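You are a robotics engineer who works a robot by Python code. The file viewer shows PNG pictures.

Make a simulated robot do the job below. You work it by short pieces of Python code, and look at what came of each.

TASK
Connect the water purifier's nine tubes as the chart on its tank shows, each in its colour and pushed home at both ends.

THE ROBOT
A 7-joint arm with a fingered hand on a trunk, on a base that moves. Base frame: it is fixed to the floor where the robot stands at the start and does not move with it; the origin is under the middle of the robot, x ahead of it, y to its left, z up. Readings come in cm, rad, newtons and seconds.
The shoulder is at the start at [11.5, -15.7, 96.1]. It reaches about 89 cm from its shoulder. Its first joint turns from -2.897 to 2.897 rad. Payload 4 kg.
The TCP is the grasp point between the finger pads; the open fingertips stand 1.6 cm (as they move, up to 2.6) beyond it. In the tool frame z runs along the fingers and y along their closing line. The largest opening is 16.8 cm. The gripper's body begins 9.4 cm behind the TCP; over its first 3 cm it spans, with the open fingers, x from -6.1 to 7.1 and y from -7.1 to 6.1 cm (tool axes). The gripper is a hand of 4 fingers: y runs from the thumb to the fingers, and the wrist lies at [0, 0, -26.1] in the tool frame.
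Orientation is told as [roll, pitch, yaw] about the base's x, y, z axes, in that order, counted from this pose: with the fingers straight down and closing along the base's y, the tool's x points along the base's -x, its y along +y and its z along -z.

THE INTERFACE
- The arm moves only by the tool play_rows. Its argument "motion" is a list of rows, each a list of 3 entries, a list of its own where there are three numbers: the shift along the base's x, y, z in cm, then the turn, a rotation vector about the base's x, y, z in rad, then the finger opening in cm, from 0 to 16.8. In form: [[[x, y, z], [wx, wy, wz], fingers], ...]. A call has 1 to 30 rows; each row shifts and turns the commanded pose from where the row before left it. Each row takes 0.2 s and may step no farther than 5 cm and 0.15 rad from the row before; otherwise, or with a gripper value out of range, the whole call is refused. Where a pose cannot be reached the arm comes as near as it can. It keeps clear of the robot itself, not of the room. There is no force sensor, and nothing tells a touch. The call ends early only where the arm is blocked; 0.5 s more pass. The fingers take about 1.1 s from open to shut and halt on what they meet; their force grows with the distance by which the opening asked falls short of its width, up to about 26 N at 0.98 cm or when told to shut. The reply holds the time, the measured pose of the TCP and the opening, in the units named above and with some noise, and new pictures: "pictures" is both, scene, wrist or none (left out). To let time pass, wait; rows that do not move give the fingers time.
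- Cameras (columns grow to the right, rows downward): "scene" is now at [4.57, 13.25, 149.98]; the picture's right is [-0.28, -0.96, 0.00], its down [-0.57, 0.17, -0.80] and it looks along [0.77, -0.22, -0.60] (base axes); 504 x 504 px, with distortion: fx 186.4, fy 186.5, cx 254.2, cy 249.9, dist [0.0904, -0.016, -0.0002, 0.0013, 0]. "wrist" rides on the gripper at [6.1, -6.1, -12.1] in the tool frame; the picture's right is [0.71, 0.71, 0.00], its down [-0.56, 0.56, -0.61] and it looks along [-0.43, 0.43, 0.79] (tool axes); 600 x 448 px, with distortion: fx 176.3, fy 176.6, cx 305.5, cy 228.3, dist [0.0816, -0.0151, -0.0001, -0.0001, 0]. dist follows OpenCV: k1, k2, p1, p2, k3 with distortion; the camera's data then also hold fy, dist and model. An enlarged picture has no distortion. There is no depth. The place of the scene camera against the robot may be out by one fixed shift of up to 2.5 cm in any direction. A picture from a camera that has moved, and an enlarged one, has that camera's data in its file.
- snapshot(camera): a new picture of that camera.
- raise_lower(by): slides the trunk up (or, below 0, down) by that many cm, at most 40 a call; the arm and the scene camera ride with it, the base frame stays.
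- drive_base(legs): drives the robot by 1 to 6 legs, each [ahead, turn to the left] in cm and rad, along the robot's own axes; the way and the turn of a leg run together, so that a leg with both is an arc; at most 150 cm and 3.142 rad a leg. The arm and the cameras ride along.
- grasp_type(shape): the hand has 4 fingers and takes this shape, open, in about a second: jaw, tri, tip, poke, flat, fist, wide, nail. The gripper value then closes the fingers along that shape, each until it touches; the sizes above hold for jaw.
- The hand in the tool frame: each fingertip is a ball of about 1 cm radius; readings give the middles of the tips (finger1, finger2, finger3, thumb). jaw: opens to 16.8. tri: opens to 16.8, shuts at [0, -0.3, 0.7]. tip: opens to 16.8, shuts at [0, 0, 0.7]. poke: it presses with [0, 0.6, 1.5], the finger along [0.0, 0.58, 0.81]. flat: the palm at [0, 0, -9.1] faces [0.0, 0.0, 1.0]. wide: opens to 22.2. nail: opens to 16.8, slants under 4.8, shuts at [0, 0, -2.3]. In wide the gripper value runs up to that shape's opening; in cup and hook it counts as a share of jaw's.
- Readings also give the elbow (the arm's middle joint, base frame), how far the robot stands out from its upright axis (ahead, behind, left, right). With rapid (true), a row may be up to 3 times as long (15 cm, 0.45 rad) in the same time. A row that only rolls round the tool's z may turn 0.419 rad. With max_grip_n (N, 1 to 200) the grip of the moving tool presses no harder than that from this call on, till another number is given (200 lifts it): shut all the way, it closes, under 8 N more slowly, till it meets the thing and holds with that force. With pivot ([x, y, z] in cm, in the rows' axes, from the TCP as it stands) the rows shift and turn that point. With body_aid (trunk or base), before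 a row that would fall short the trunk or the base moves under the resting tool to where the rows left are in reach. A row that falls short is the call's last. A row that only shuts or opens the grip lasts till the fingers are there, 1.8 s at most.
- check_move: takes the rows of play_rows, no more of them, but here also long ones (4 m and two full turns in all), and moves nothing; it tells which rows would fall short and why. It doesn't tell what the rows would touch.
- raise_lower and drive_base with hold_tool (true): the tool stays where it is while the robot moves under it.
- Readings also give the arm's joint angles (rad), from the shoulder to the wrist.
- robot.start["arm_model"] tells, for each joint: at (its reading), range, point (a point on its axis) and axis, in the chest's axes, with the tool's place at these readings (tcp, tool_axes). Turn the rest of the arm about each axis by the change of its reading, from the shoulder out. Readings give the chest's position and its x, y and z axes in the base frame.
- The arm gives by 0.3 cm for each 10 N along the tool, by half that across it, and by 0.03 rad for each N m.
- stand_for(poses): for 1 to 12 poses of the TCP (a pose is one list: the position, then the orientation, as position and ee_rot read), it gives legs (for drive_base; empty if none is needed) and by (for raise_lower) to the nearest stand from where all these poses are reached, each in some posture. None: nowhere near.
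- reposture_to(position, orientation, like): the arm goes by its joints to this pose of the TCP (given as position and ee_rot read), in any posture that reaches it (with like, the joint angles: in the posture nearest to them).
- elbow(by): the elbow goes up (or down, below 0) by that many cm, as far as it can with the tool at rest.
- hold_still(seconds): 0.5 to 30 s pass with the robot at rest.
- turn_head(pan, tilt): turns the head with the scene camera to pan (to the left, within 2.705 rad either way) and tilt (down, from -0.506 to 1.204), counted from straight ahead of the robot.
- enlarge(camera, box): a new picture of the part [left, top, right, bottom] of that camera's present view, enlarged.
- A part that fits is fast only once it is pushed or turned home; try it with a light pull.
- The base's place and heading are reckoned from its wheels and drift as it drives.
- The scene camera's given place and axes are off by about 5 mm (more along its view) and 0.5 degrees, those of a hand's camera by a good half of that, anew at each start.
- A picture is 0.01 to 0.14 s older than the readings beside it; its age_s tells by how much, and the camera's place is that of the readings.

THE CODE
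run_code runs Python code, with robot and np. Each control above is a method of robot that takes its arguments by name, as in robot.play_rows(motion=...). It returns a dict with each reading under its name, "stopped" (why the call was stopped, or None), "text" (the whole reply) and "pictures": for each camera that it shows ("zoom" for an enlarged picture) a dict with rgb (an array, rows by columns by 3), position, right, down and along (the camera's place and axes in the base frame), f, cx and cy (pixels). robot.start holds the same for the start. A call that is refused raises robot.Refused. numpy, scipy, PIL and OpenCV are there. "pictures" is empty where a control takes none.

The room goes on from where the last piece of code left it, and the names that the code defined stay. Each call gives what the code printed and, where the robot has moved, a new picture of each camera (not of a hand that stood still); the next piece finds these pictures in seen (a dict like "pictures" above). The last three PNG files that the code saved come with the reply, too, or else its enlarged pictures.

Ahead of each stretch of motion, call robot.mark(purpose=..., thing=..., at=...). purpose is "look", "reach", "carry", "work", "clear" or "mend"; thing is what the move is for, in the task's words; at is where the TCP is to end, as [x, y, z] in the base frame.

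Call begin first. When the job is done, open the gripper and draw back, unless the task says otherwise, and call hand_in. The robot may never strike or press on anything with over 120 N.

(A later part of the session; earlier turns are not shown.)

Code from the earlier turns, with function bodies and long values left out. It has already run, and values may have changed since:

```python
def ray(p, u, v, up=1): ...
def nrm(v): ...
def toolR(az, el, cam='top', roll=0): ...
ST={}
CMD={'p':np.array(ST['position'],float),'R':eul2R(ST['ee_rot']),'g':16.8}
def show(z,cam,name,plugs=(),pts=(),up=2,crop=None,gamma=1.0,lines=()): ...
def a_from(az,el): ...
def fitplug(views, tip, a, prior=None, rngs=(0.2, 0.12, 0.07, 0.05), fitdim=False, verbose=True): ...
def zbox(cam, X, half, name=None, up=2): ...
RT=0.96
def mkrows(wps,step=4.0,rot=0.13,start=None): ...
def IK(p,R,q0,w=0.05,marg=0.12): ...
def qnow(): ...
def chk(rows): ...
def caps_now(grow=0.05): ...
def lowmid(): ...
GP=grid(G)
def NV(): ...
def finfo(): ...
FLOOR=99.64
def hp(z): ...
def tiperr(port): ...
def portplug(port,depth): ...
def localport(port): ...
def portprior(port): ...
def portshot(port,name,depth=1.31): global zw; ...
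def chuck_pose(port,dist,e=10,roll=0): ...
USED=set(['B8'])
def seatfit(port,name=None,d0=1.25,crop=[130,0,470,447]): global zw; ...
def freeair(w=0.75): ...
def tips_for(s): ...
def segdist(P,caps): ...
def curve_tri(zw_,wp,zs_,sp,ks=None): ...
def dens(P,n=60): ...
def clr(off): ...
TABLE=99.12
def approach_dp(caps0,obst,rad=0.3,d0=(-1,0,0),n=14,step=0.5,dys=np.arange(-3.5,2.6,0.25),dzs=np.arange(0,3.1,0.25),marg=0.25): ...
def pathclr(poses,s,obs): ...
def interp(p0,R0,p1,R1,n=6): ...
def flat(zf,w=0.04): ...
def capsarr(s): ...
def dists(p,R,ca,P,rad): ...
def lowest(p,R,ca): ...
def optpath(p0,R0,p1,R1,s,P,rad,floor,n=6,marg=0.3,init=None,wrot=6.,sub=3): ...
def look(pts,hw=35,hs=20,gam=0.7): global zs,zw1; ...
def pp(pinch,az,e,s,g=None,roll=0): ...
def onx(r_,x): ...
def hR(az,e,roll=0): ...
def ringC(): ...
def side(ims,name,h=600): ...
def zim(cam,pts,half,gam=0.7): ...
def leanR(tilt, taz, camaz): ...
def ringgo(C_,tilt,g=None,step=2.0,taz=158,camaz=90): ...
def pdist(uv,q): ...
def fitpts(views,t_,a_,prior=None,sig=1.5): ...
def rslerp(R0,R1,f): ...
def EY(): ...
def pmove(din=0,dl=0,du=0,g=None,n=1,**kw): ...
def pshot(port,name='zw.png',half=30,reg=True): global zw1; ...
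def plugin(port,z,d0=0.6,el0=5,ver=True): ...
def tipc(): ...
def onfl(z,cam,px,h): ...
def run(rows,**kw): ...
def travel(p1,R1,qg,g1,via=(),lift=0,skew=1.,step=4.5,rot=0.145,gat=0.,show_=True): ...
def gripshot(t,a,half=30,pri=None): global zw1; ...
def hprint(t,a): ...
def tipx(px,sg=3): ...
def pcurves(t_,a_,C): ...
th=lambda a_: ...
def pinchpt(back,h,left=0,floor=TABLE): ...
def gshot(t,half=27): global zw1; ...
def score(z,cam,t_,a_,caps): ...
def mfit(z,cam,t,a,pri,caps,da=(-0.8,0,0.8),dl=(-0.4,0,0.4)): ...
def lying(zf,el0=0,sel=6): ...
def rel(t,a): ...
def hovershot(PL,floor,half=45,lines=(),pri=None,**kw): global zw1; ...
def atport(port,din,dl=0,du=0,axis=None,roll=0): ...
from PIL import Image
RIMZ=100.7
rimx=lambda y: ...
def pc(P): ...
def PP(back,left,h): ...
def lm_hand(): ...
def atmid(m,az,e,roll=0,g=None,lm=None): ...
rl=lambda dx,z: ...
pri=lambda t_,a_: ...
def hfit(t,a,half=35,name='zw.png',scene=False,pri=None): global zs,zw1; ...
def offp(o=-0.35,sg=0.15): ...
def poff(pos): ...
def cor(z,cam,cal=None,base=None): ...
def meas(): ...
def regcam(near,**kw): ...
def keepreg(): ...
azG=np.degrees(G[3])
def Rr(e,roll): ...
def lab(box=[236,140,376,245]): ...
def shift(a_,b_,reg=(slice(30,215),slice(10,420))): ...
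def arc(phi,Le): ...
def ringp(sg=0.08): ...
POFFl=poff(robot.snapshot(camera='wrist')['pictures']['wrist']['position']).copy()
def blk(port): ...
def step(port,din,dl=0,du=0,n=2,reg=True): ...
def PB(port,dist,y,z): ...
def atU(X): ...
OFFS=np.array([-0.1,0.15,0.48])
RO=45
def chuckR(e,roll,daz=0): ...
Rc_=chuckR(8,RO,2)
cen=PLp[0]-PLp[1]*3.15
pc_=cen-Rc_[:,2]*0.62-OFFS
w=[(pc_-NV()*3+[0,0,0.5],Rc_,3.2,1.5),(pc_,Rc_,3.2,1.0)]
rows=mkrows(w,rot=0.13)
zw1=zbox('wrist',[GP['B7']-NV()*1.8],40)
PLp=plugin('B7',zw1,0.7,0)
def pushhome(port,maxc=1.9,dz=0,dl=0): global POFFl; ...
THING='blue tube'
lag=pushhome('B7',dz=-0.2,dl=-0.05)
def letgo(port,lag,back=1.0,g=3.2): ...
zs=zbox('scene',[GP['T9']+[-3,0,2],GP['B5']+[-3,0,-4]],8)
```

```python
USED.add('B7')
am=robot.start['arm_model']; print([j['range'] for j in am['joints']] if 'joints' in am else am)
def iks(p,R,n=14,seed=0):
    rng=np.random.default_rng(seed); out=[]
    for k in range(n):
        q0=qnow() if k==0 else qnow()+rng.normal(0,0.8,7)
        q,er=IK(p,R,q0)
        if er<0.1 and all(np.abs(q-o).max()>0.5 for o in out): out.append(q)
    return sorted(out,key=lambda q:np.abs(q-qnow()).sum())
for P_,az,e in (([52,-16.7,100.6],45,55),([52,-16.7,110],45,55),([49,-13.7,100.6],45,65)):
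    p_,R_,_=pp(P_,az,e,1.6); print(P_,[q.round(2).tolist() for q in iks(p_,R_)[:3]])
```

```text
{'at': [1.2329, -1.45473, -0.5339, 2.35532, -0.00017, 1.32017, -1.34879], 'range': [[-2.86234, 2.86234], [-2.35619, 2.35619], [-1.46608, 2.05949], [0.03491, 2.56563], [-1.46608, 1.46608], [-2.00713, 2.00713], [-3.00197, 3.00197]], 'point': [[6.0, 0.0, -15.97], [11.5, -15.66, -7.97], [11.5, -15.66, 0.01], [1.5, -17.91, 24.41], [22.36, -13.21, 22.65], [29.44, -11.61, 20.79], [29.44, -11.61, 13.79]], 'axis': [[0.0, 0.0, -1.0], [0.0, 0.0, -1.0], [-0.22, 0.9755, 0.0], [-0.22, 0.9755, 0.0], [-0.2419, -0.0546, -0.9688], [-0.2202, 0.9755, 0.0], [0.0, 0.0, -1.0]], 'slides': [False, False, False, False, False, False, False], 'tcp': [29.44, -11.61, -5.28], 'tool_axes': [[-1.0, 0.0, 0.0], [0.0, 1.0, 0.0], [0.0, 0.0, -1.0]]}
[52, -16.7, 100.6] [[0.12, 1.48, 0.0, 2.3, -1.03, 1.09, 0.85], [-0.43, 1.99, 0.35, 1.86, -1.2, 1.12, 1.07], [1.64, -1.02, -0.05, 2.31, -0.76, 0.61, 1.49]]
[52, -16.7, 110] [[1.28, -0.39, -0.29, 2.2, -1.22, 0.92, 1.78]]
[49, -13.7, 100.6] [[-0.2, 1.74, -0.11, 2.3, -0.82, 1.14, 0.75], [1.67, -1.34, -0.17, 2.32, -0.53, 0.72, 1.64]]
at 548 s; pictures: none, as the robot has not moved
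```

```python
OFFS=np.array([0,0.1,0.4])
pb=CMD['p']-NV()*5+[0,0,0.8]; Rb=hR(azG+3,12,38)
p1,R1,_=pp([52,-16.5,106.5],42,55,1.9); q1,er=IK(p1,R1,[0.12,1.48,0.0,2.3,-1.03,1.09,0.85]); print(q1,er)
via=[(pb,Rb),(np.array([80,-15,112.]),hR(8,30,15)),(np.array([66,-16,111.]),hR(22,48,0))]
rows,poses,ok=travel(p1,R1,q1,3.5,via=via)
```

```text
[ 0.44  1.16 -0.23  2.32 -1.42  1.14  1.33] 0.01
q1 [ 1.02  0.1  -0.39  2.42 -1.2   0.94  1.56] 0.0
[[96.0, -13.4, 105.8], [90.9, -13.5, 106.5], [88.1, -13.8, 109.7], [84.4, -13.8, 111.4], [80.0, -15.1, 111.7], [75.1, -15.7, 111.5], [69.3, -15.6, 111.2], [62.2, -16.4, 110.1], [52.9, -15.8, 107.7]]
lowest [99.3, 100.5, 104.2, 106.8, 108.3, 108.5, 108.4, 107.4, 105.1]
12 rows: every row is in reach
at 548 s; pictures: scene, wrist
```

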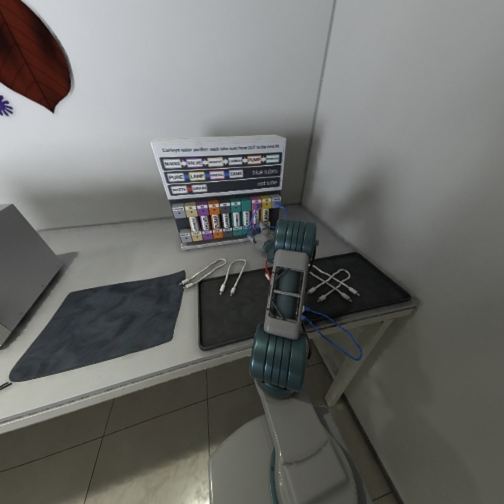

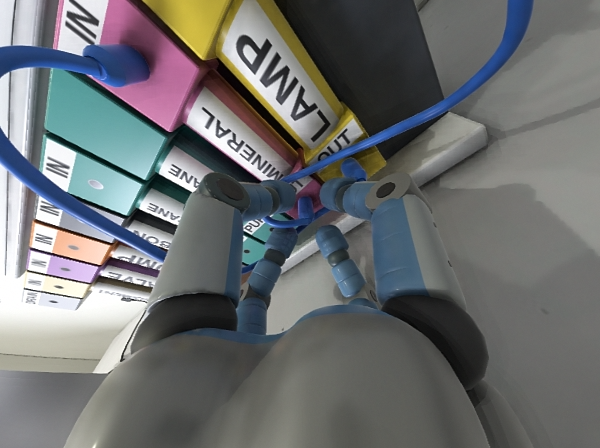

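```python
robot.mark(purpose='reach',thing='blue tube',at=[float(x) for x in p1])
r=run(rows)
print(qnow()); finfo()
```

```text
t 551.3 stop None cmd [ 52.88 -15.81 107.72] read-cmd [0.06 0.3  0.77] g 3.63 q [ 0.71  0.73 -0.35  2.39 -1.43  1.07  1.48]
   err [0.05 0.43 0.65] [ 0.   -0.01  0.  ]
[ 0.71  0.73 -0.35  2.39 -1.43  1.07  1.48]
g 3.63 tips(u,w,z): cam side [ 1.87 -1.85  0.79] [1.95 1.97 0.63] far side [-1.9  -1.91  0.65] [-1.88  1.81  0.61] z world [108.81 106.75 106.78 108.98]
at 551 s; pictures: scene, wrist
```

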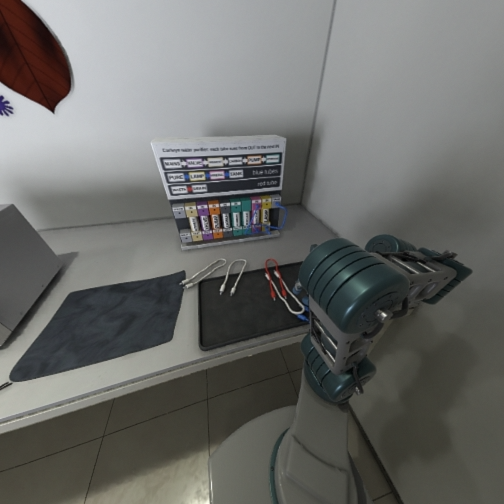

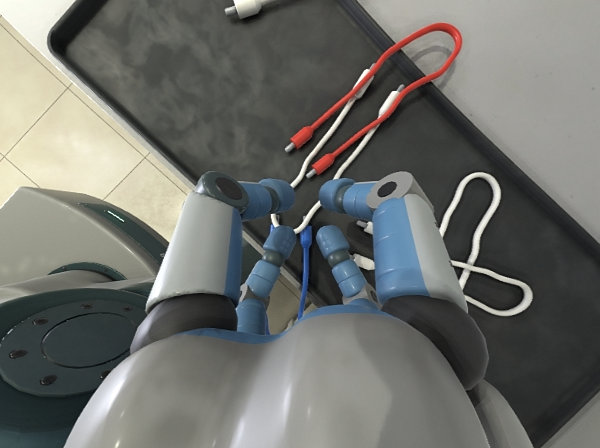

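```python
look([[54,-14.7,100.3],[49,-12,100.3],[48,-20,100.3]],hw=40,hs=22,gam=0.55)
print(lowmid(), FLOOR, OFFS)
```

```text
[ 52.09 -16.2  106.76] 99.64 [0.  0.1 0.4]
at 551 s; pictures: zw.png, zs.png
```

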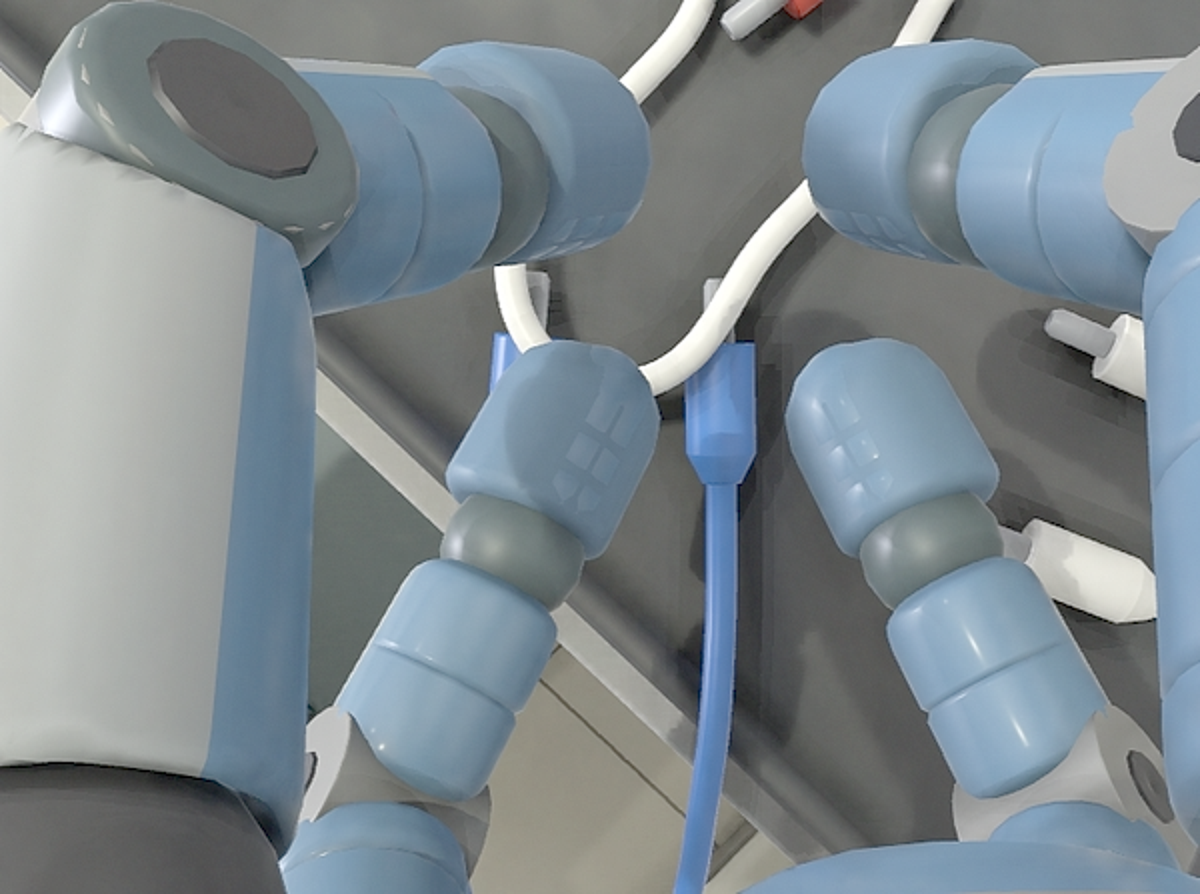

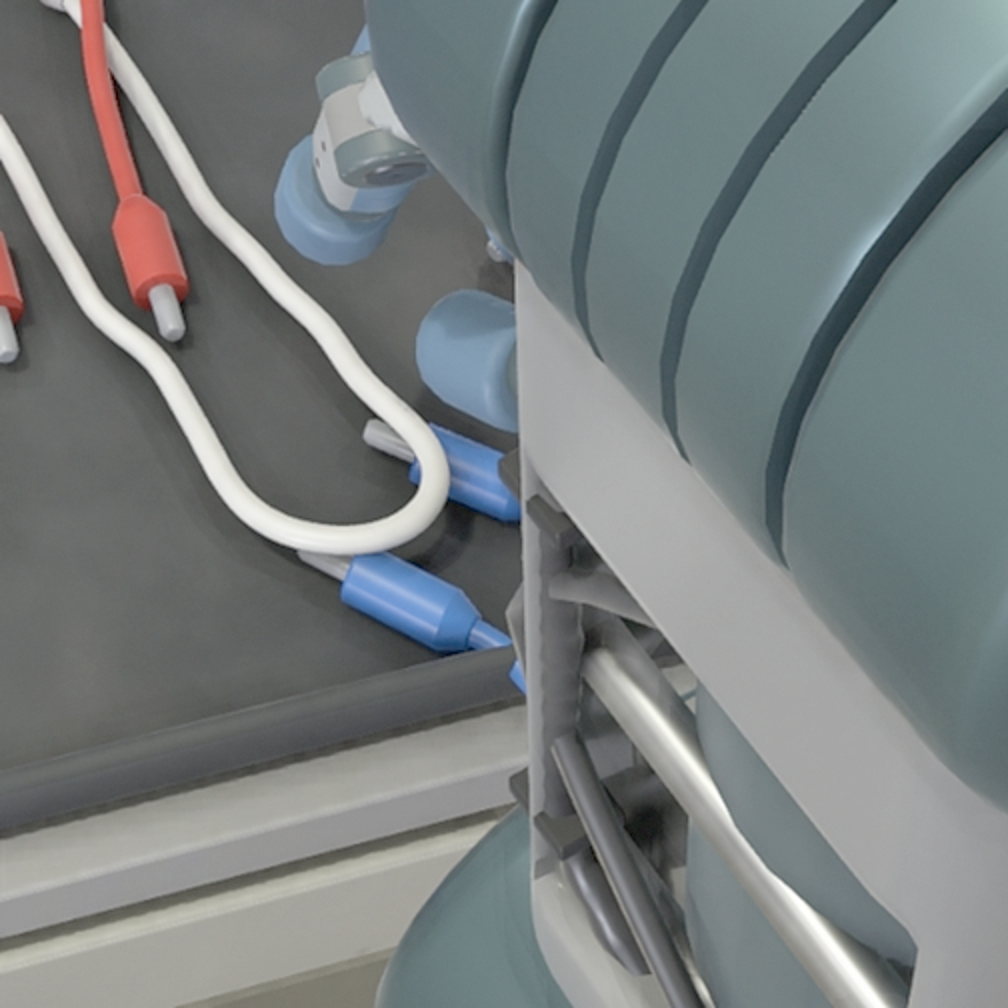

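```python
P=onfl(zw1,'w',[(718,279),(722,484),(720,600),(712,750),(688,890)],FLOOR+0.7); print(P)
a=nrm(P[0]-P[1]); t=P[0]
t,a=mfit(zw1,'w',t,a,lying(FLOOR),caps_now(0.05)); PL=(t,a)
print(rel(t,a))
show(zw1,'w','zw.png',[(t,a)],gamma=0.55)
Q=onfl(zs,'s',[(302,553),(475,636)],FLOOR+0.7); print(Q)
a2=nrm(Q[0]-Q[1]); t2,a2=mfit(zs,'s',Q[0],a2,lying(FLOOR),())
show(zs,'s','zs.png',[(t,a),(t2,a2)],gamma=0.55)
# rim near
print(onfl(zw1,'w',[(330,370),(420,470),(640,680),(780,810)],RIMZ))
```

```text
[[ 53.49 -14.83 100.34]
 [ 50.48 -17.66 100.34]
 [ 48.71 -19.22 100.34]
 [ 46.31 -21.17 100.34]
 [ 43.82 -22.76 100.34]]
fit tip [ 53.5  -14.8  100.31] az,el [43.5 -0.6] n [81] med 0.31 sd [0.01 0.01 0.06] [0.27 0.86] {}
score 63.3
[ 2.05 -0.05  6.43]
[[ 50.8  -11.95 100.34]
 [ 47.82 -14.64 100.34]]
fit tip [ 51.08 -12.16 100.13] az,el [34.8 -7.8] n [74] med 0.52 sd [0.04 0.04 0.07] [0.97 1.33] {}
score 53.3
[[ 47.   -10.36 100.7 ]
 [ 46.71 -12.99 100.7 ]
 [ 46.5  -19.05 100.7 ]
 [ 46.42 -22.92 100.7 ]]
at 551 s; pictures: zw.png, zs.png
```

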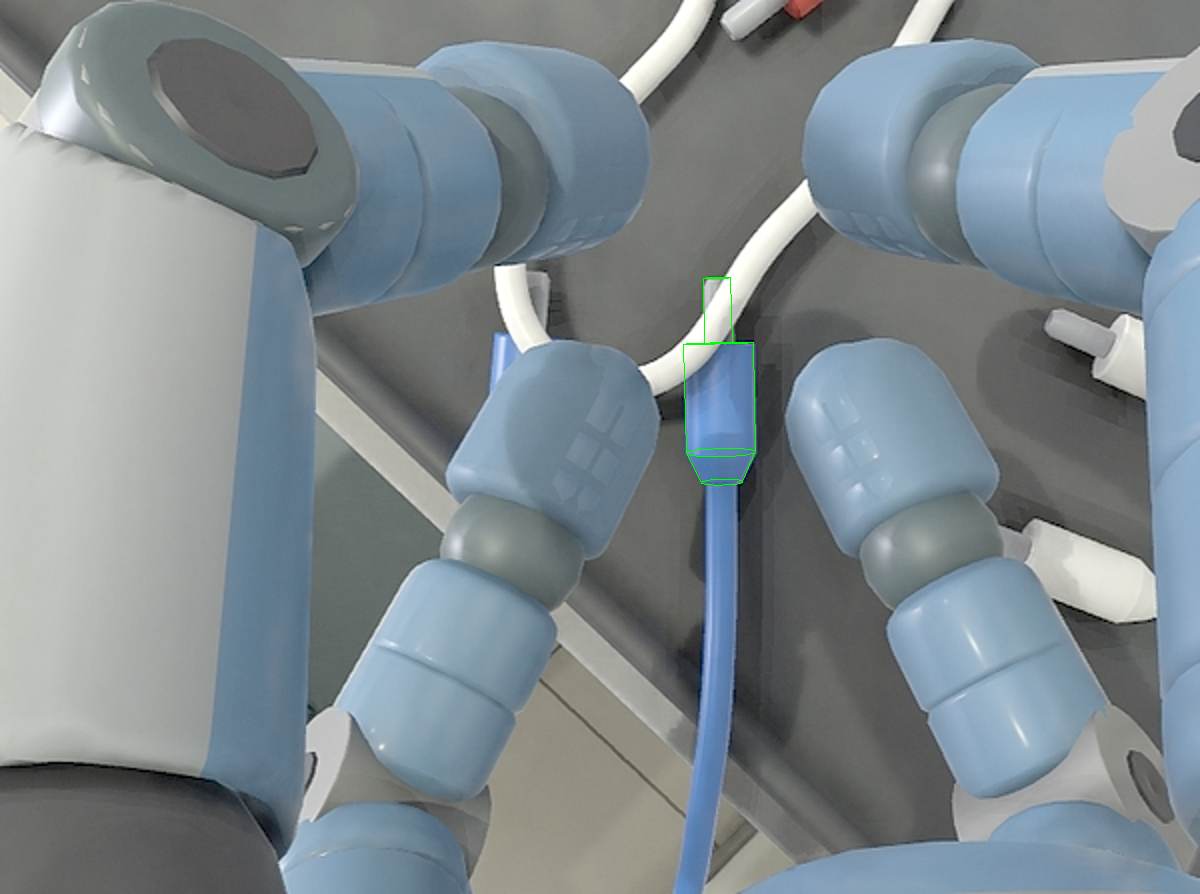

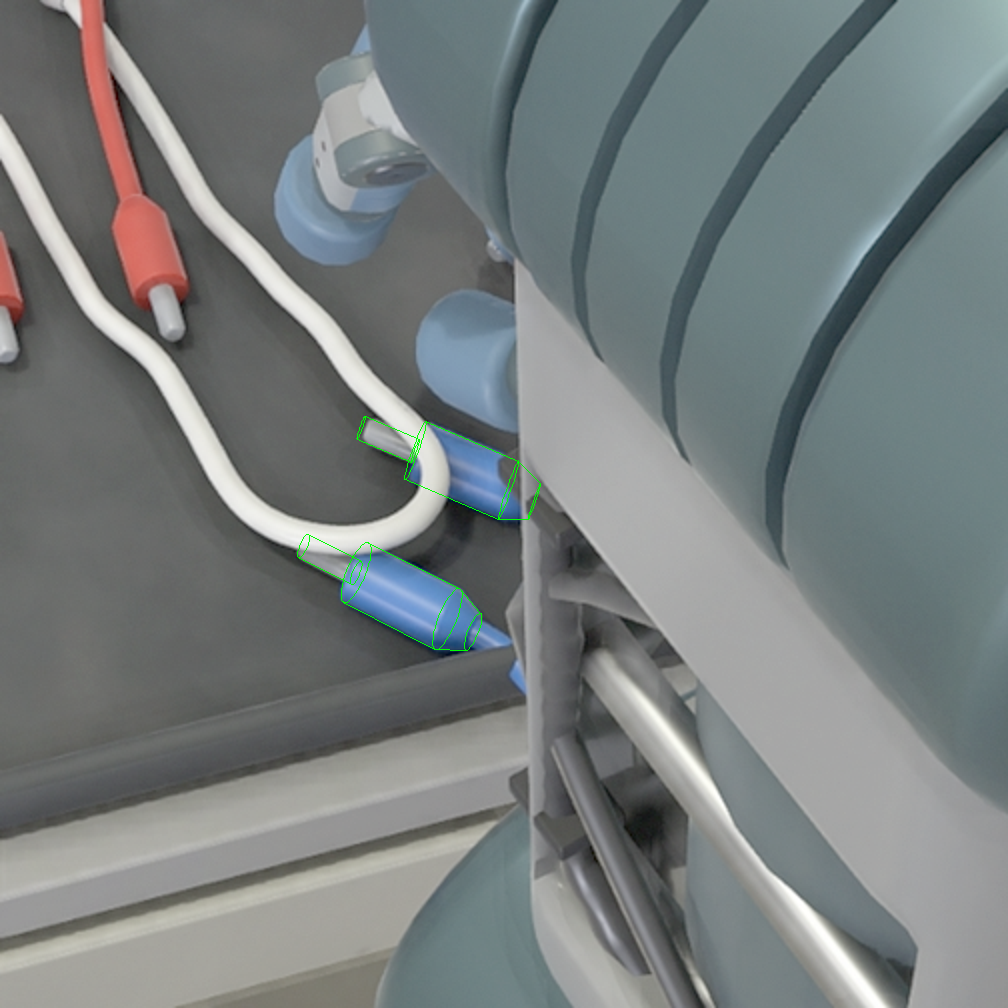

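```python
zs=zbox('scene',[[47,-15,100.6]],9); show(zs,'s','zs.png',gamma=0.5)
zw1=zbox('wrist',[[47,-15,100.6],[42,-21,100]],30); show(zw1,'w','zw.png',gamma=0.45)
print(ST.keys()); print(ST.get('chest'))
```

```text
dict_keys(['position', 'ee_rot', 'gripper_width', 'fingertips', 'joint angles', 'robot x, y, heading', 'chest position', 'chest axes', 'elbow', 'shape', 'trunk travel left (down, up)', 't'])
None
at 551 s; pictures: zs.png, zw.png
```

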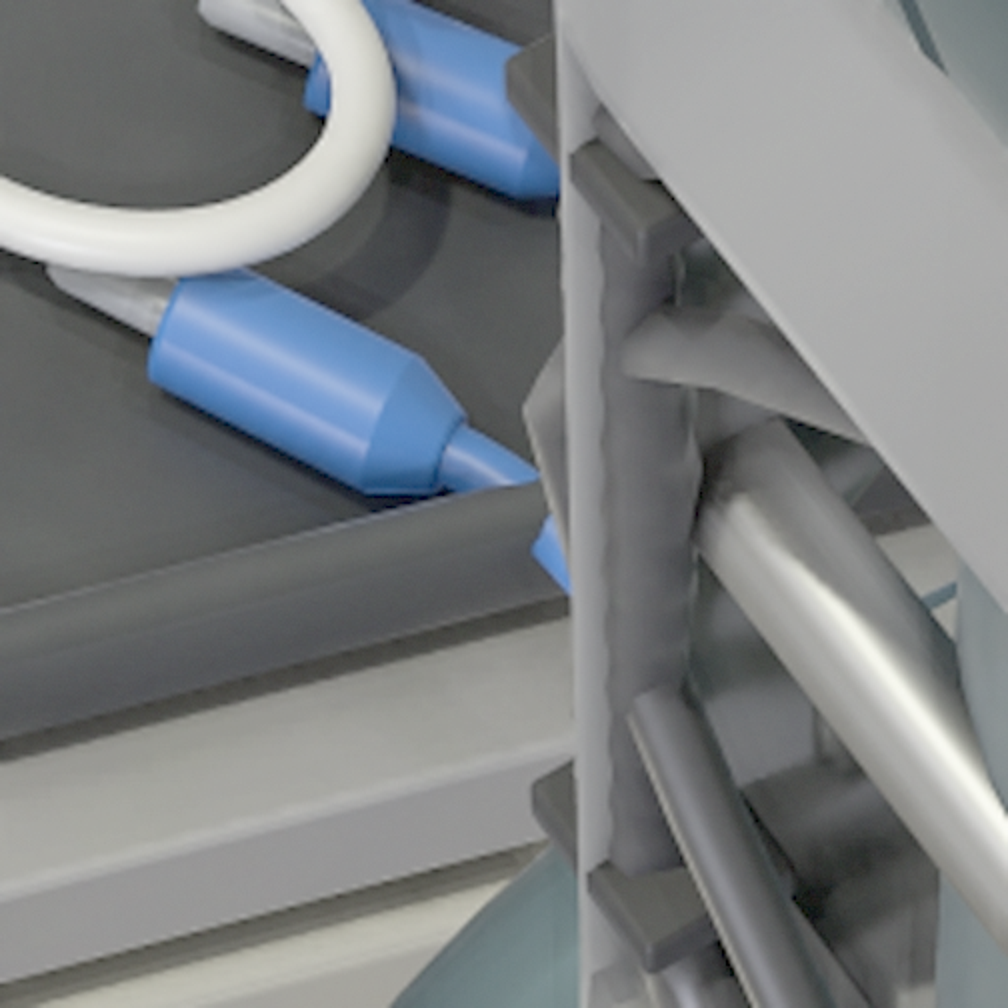

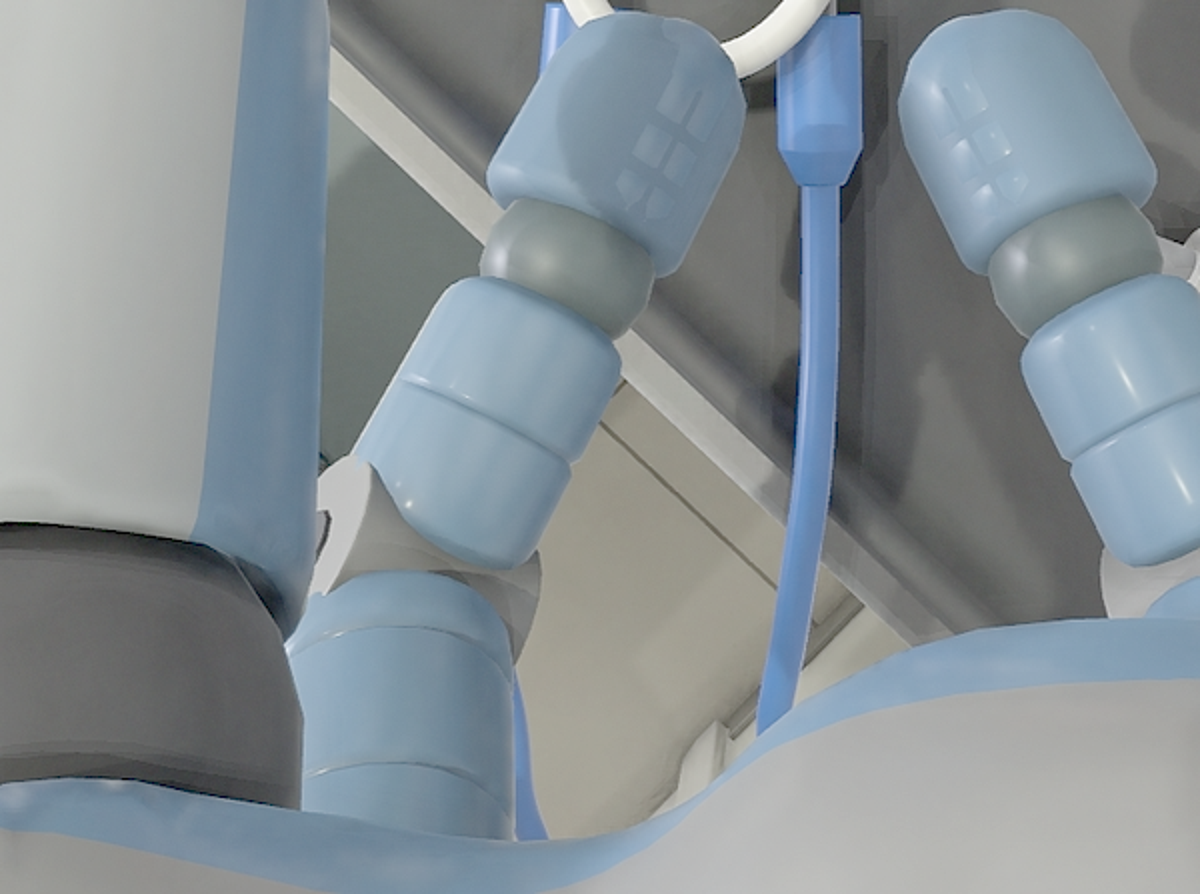

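```python
for h in (100.3,100.7,101.0):
    print(h,'inner sil',onfl(zs,'s',[(0,610),(360,521),(530,483)],h)[:,:2].round(2).tolist())
for h in (99.6,100.0,100.3):
    print(h,'outer sil',onfl(zs,'s',[(0,738),(560,598)],h)[:,:2].round(2).tolist())
print('table edge',onfl(zs,'s',[(0,903),(570,738)],TABLE)[:,:2].round(2).tolist())
print('wrist outer',[onfl(zw1,'w',[(335,55),(500,205),(640,325),(790,475),(950,628)],h)[:,:2].round(2).tolist() for h in (100.0,100.7)])
print('wrist table edge',onfl(zw1,'w',[(332,110),(480,240),(625,380),(780,520),(905,640)],TABLE)[:,:2].round(2).tolist())
zwb=zbox('wrist',[[51,-12,100.3],[48,-14.5,100.3]],22)
t2,a2=fitplug([(zs,'s',()),(zwb,'w',caps_now(0.1))],t2+[0,0,0.15],a_from(np.radians(38),0),prior=lying(FLOOR))
show(zs,'s','zs.png',[(t2,a2)],gamma=0.5); show(zwb,'w','zw.png',[(t2,a2)],gamma=0.5)
print(RT)
```

```text
100.3 inner sil [[47.65, -9.8], [47.52, -13.49], [47.42, -15.25]]
100.7 inner sil [[47.43, -9.65], [47.31, -13.31], [47.21, -15.05]]
101.0 inner sil [[47.27, -9.53], [47.15, -13.17], [47.05, -14.9]]
99.6 outer sil [[46.82, -9.49], [46.62, -15.24]]
100.0 outer sil [[46.62, -9.34], [46.41, -15.05]]
100.3 outer sil [[46.46, -9.23], [46.26, -14.91]]
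table edge [[45.57, -8.95], [45.54, -14.83]]
wrist outer [[[46.6, -10.14], [46.56, -13.89], [46.62, -17.01], [46.41, -20.64], [46.28, -24.46]], [[46.79, -10.3], [46.75, -13.93], [46.81, -16.96], [46.61, -20.47], [46.48, -24.18]]]
wrist table edge [[45.6, -10.55], [45.62, -13.99], [45.47, -17.54], [45.44, -21.25], [45.33, -24.36]]
fit tip [ 51.08 -12.09 100.19] az,el [36.7 -5.3] n [70, 36] med 0.68 sd [0.   0.01 0.01] [0.24 0.36] {}
0.96
at 551 s; pictures: zs.png, zw.png
```

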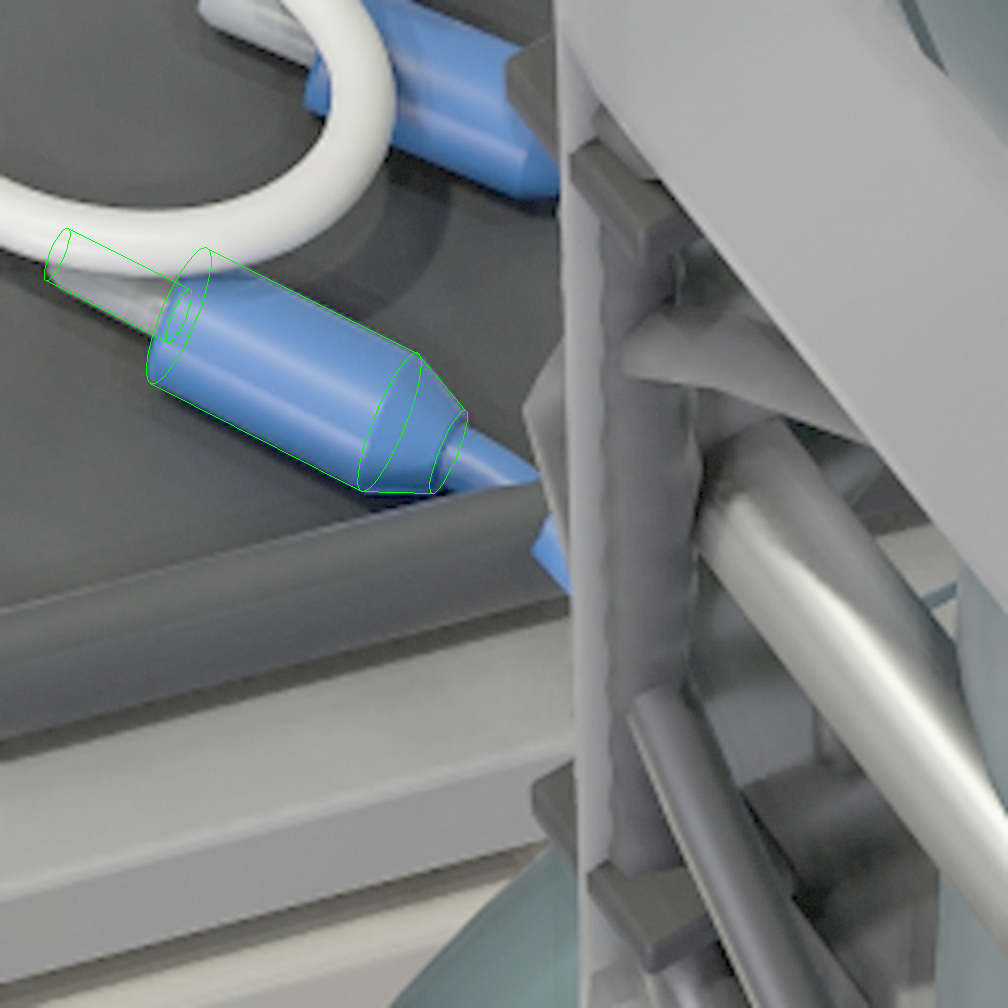

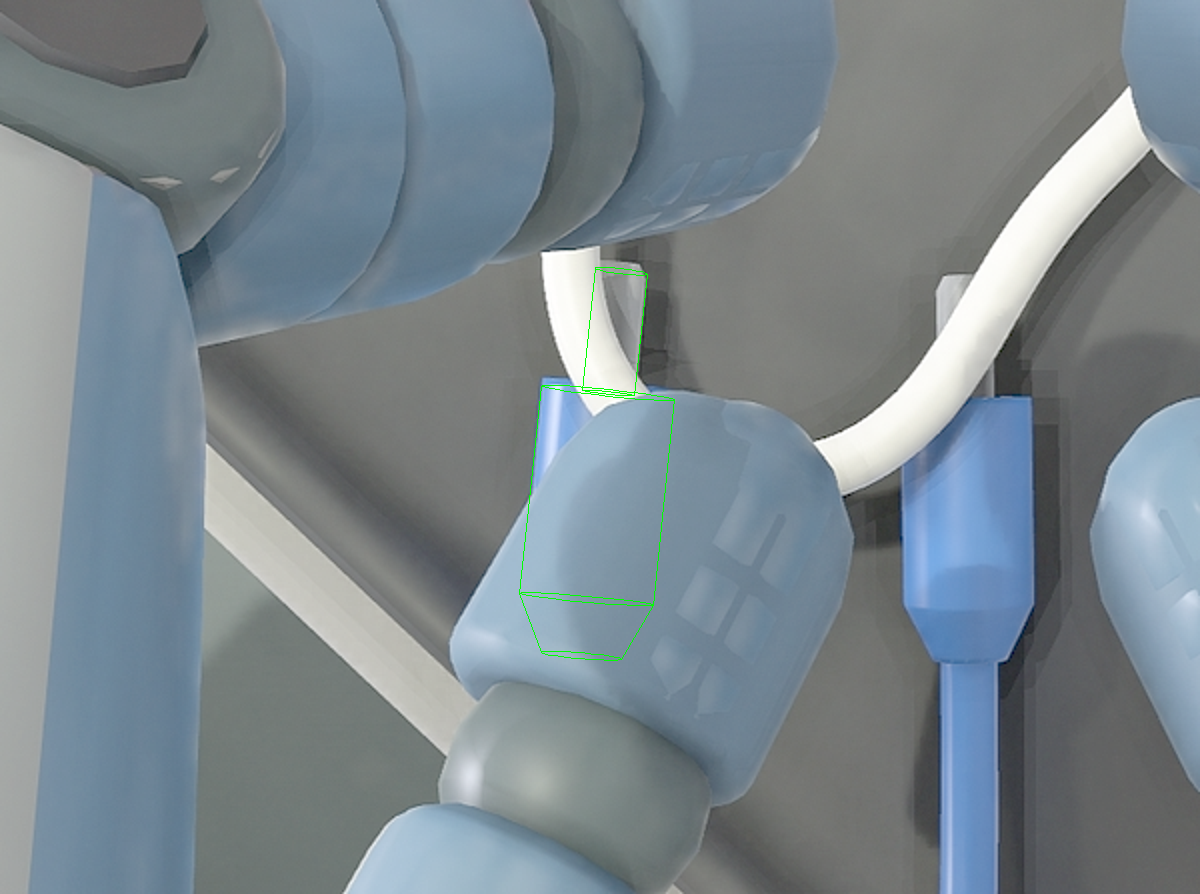

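```python
for az,e in [(43.5,55),(66,50),(88.4,50),(88.4,42),(88.4,30)]:
    m=np.array([51.4,-16.8,100.55]) if az<50 else np.array([46.85,-20,101.0])
    p_,R_,_=pp(m,az,e,1.7)
    print(az,e,[q.round(2).tolist() for q in iks(p_+OFFS,R_)][:3])
print(ST['elbow'])
```

```text
43.5 55 [[0.12, 1.51, -0.02, 2.31, -1.05, 1.11, 0.87], [1.67, -1.06, -0.08, 2.32, -0.75, 0.61, 1.52]]
66 50 [[0.68, 0.86, 0.04, 2.31, -1.17, 1.26, 0.71], [1.41, -0.35, 0.03, 2.3, -1.12, 0.96, 1.05]]
88.4 50 [[0.81, 0.45, 0.15, 2.17, -1.22, 1.34, 0.69], [1.17, -0.13, 0.18, 2.14, -1.24, 1.21, 0.87]]
88.4 42 [[1.05, 0.12, 0.33, 2.08, -1.42, 1.26, 0.92]]
88.4 30 []
[32.14, -5.48, 136.63]
at 551 s; pictures: none, as the robot has not moved
```

```python
for y in (-19,-23,-27):
  for az in (76,82,88):
    out=[]
    for e in (38,34,30):
        p_,R_,_=pp([46.85,y,101.0],az,e,1.7)
        q,er=IK(p_+OFFS,R_,[0.8,0.45,0.2,2.1,-1.3,1.3,0.8]); out.append((e,er,q.round(2).tolist()))
    print(y,az,out)
```

```text
-19 76 [(38, 0.0, [1.1, 0.18, 0.27, 2.24, -1.34, 1.15, 0.88]), (34, 0.01, [1.15, 0.13, 0.35, 2.21, -1.4, 1.13, 0.91]), (30, 0.08, [1.21, 0.05, 0.44, 2.17, -1.45, 1.1, 0.94])]
-19 82 [(38, 0.01, [1.09, 0.12, 0.33, 2.16, -1.4, 1.19, 0.91]), (34, 0.19, [1.16, 0.04, 0.41, 2.13, -1.45, 1.15, 0.95]), (30, 0.88, [1.15, 0.09, 0.45, 2.14, -1.45, 1.15, 0.91])]
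-19 88 [(38, 0.16, [1.1, 0.05, 0.38, 2.09, -1.45, 1.22, 0.94]), (34, 0.89, [1.09, 0.09, 0.42, 2.1, -1.45, 1.21, 0.9]), (30, 1.62, [1.09, 0.13, 0.47, 2.11, -1.45, 1.21, 0.87])]
-23 76 [(38, 0.17, [1.29, -0.07, 0.41, 2.03, -1.45, 1.11, 1.04]), (34, 0.93, [1.28, -0.03, 0.45, 2.05, -1.45, 1.1, 1.0]), (30, 1.69, [1.27, 0.02, 0.49, 2.07, -1.45, 1.09, 0.95])]
-23 82 [(38, 0.91, [1.21, -0.0, 0.42, 2.01, -1.45, 1.17, 0.98]), (34, 1.71, [1.21, 0.03, 0.46, 2.03, -1.45, 1.16, 0.95]), (30, 2.5, [1.2, 0.06, 0.5, 2.05, -1.45, 1.15, 0.91])]
-23 88 [(38, 1.58, [1.14, 0.06, 0.43, 1.99, -1.45, 1.23, 0.93]), (34, 2.41, [1.14, 0.08, 0.47, 2.01, -1.45, 1.22, 0.9]), (30, 3.24, [1.14, 0.1, 0.51, 2.02, -1.45, 1.22, 0.87])]
-27 76 [(38, 1.65, [1.32, -0.06, 0.47, 1.93, -1.45, 1.12, 1.04]), (34, 2.48, [1.32, -0.04, 0.5, 1.95, -1.45, 1.1, 1.0]), (30, 3.32, [1.32, -0.01, 0.53, 1.97, -1.45, 1.09, 0.97])]
-27 82 [(38, 2.39, [1.25, -0.0, 0.47, 1.91, -1.45, 1.18, 0.98]), (34, 3.27, [1.25, 0.02, 0.5, 1.93, -1.45, 1.16, 0.95]), (30, 4.14, [1.25, 0.04, 0.54, 1.95, -1.45, 1.15, 0.92])]
-27 88 [(38, 3.05, [1.18, 0.05, 0.48, 1.89, -1.45, 1.24, 0.92]), (34, 3.97, [1.18, 0.07, 0.51, 1.91, -1.45, 1.23, 0.9]), (30, 4.88, [1.19, 0.08, 0.54, 1.92, -1.45, 1.22, 0.88])]
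at 551 s; pictures: none, as the robot has not moved
```

```python
t,a=PL; az=np.degrees(np.arctan2(a[1],a[0]))
m=t-a*2.95; m[2]=FLOOR+0.9+1.2
p1,R1,g1=pp(m,az,55,1.8,3.15)
robot.mark(purpose='reach',thing='blue tube',at=[float(x) for x in p1-[0,0,1.2]])
r=run(mkrows([(p1,R1,g1)],step=2.0)+[[[0,0,0],[0,0,0],3.15]])
finfo(); print(lowmid())
PL=hovershot(PL,FLOOR,40)
```

```text
t 552.6 stop None cmd [ 52.15 -16.18 102.9 ] read-cmd [-0.09  0.21  0.79] g 3.11 q [ 0.72  0.71 -0.34  2.56 -1.13  1.03  1.13]
   err [-0.12  0.3   0.61] [0. 0. 0.]
g 3.11 tips(u,w,z): cam side [ 1.8  -1.79  0.6 ] [1.85 1.75 0.74] far side [-1.73 -1.8   0.69] [-1.73  1.71  0.61] z world [104.05 101.96 102.04 103.98]
[ 51.31 -16.61 102.  ]
fit tip [ 53.51 -15.05 100.37] az,el [44.3  0.1] n [70] med 0.39 sd [0.01 0.01 0.06] [0.2  0.54] {}
score 57.4
back,left,up [2.66 0.39 1.63]
at 553 s; pictures: scene, wrist, zw.png
```

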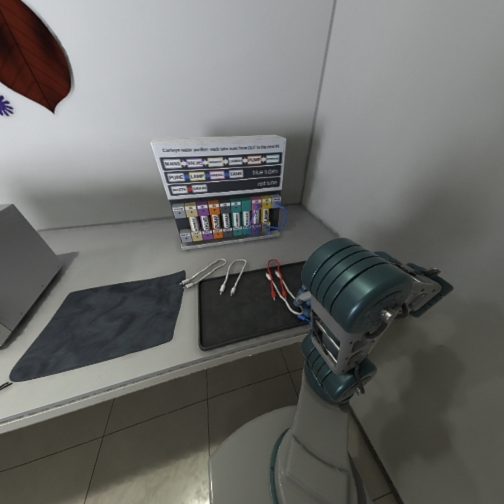

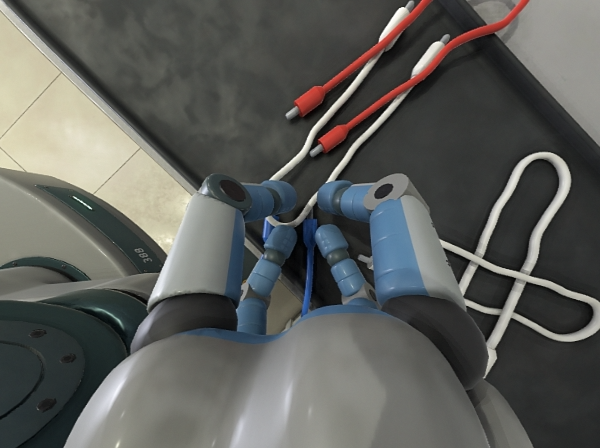

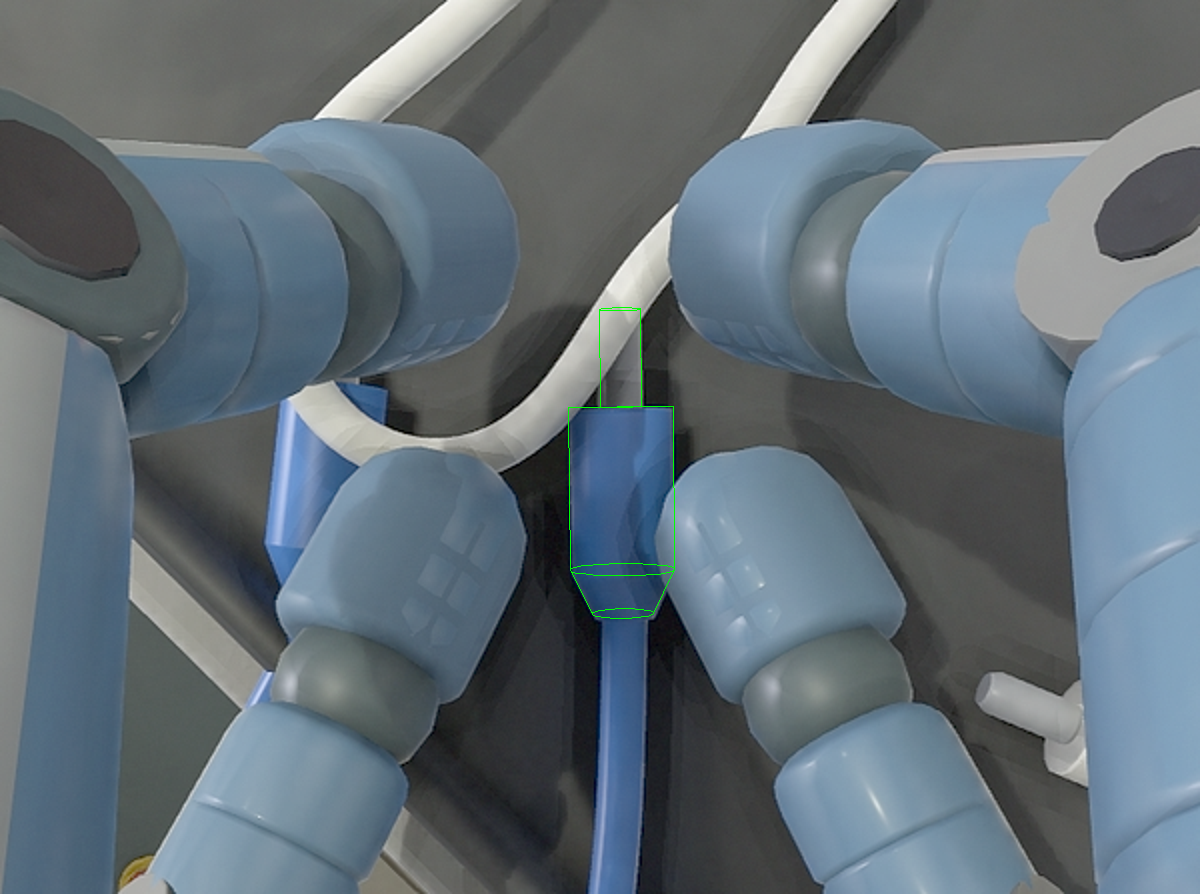

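```python
t,a=PL; l=nrm(np.cross([0,0,1],a)); ah=nrm(a*[1,1,0])
m=t-ah*2.95; m[2]=FLOOR+0.9
d=m-lowmid(); print(d)
p1=CMD['p']+d
rows=mkrows([(CMD['p']+d*[1,1,0.3],None,3.15),(p1,None,3.15)],step=0.6)
r=chk(rows); print(r['text'][:600])
lm=lm_hand()
def at(m,az,e): 
    R=toolR(az,e,'top'); return np.array(m)-R@lm-(meas()[0]-CMD['p']),R,None
w=[(p1,None,None),at(m-ah*1.3+[0,0,1.6],az,53),at([48.3,-18.8,102.0],65,46),at([46.85,-19,101.5],82,40),at([46.85,-19,100.9],82,38)]
r=chk(mkrows(w,step=1.0,rot=0.1)); print(r['text'][:600])
```

```text
[ 0.07 -0.48 -1.45]
4 rows: every row is in reach
every row is in reach
fingertips at the last pose, as now bent (base frame): [[54.6, -16.5, 102.4], [52.5, -18.5, 100.3], [50.0, -15.9, 100.3], [52.1, -13.9, 102.4]]
14 rows: every row is in reach
every row is in reach
fingertips at the last pose, as now bent (base frame): [[48.7, -17.3, 103.5], [48.5, -19.3, 100.7], [44.9, -18.9, 100.6], [45.3, -16.7, 103.5]]
at 553 s; pictures: scene, wrist
```

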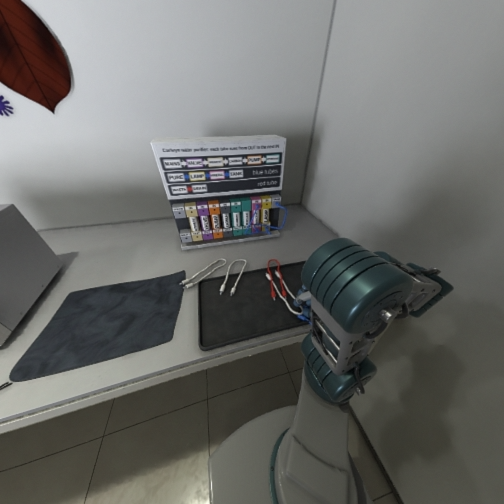

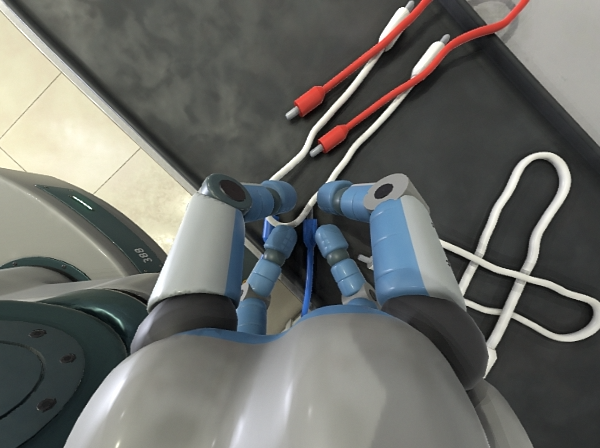

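```python
r=run(rows+[[[0,0,0],[0,0,0],3.15]])
finfo(); print(lowmid(), ST['trunk travel left (down, up)'])
PL=hovershot(PL,FLOOR,32)
```

```text
t 554.8 stop None cmd [ 52.22 -16.66 101.45] read-cmd [-0.11  0.13  0.7 ] g 3.16 q [ 0.66  0.8  -0.28  2.56 -1.05  1.02  1.01]
   err [-0.22  0.11  0.49] [0.   0.   0.01]
g 3.16 tips(u,w,z): cam side [ 1.8  -1.79  0.6 ] [1.85 1.75 0.74] far side [-1.74 -1.68  0.63] [-1.73  1.71  0.61] z world [102.48 100.42 100.46 102.4 ]
[ 51.22 -17.26 100.44] [-59.0, 0.0]
fit tip [ 53.45 -15.52  99.85] az,el [ 38.6 -16.8] n [60] med 0.53 sd [0.01 0.01 0.05] [0.23 0.83] {}
score 47.6
back,left,up [ 2.88  0.03 -0.26]
at 555 s; pictures: scene, wrist, zw.png
```

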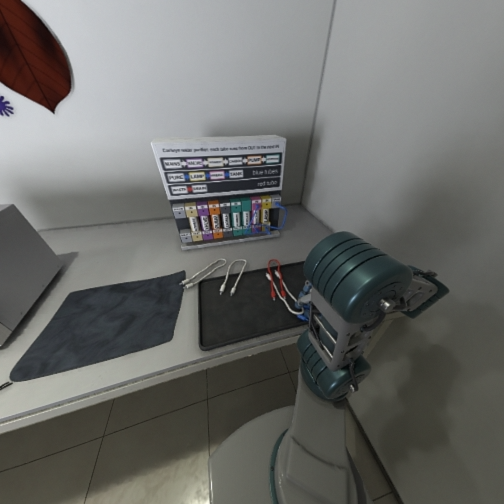

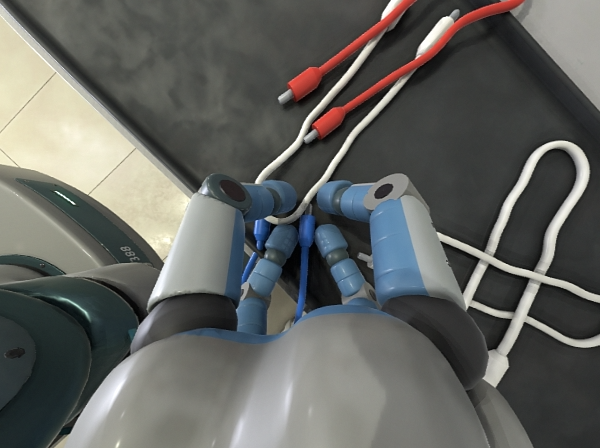

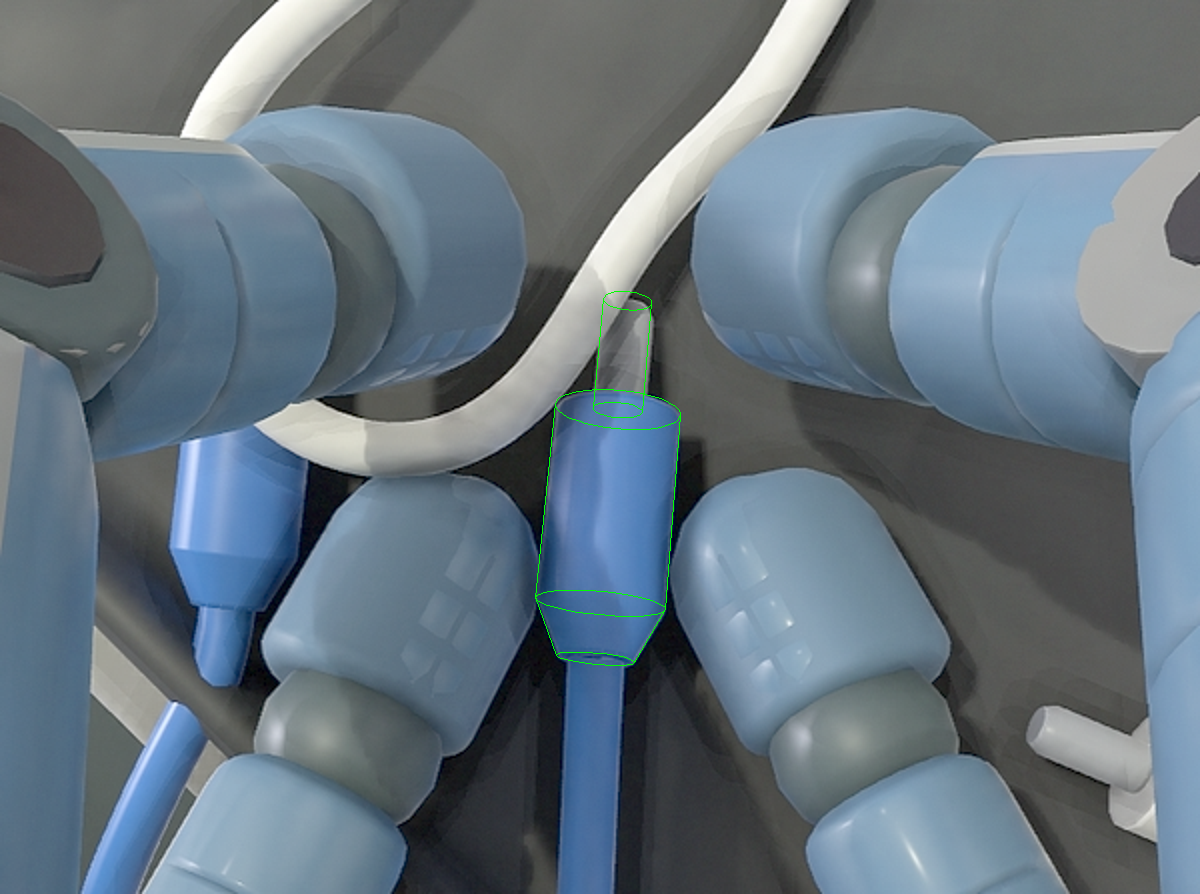

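```python
Z=[[0,0,0],[0,0,0]]
r=run([Z+[2.6],Z+[2.6]],max_grip_n=8,quiet=True)
r=run([Z+[1.1],Z+[1.1]],max_grip_n=8)
finfo(); print(lowmid())
t,a=PL
PL,h=hfit(t,a,half=30)
```

```text
t 561.3 stop None cmd [ 52.22 -16.66 101.45] read-cmd [-0.12  0.26  0.71] g 1.71 q [ 0.66  0.8  -0.28  2.56 -1.04  1.02  1.  ]
   err [-0.    0.24  0.42] [0. 0. 0.]
g 1.71 tips(u,w,z): cam side [ 0.74 -0.69  0.33] [0.85 0.92 0.37] far side [-1.36 -1.29  0.6 ] [-1.34  1.39  0.62] z world [102.02 100.59 100.59 102.06]
[ 51.65 -16.91 100.59]
fit tip [ 53.77 -15.16 101.  ] az,el [ 39.  -16.9] n [22] med 0.53 sd [0.01 0.01 0.04] [0.16 2.05] {}
score 13.1
back 2.51 left -0.02 up -1.19 tip uwz [ 1.12 -0.16  1.85] theta 38.0 lat -4.5
at 564 s; pictures: scene, wrist, zw.png
```

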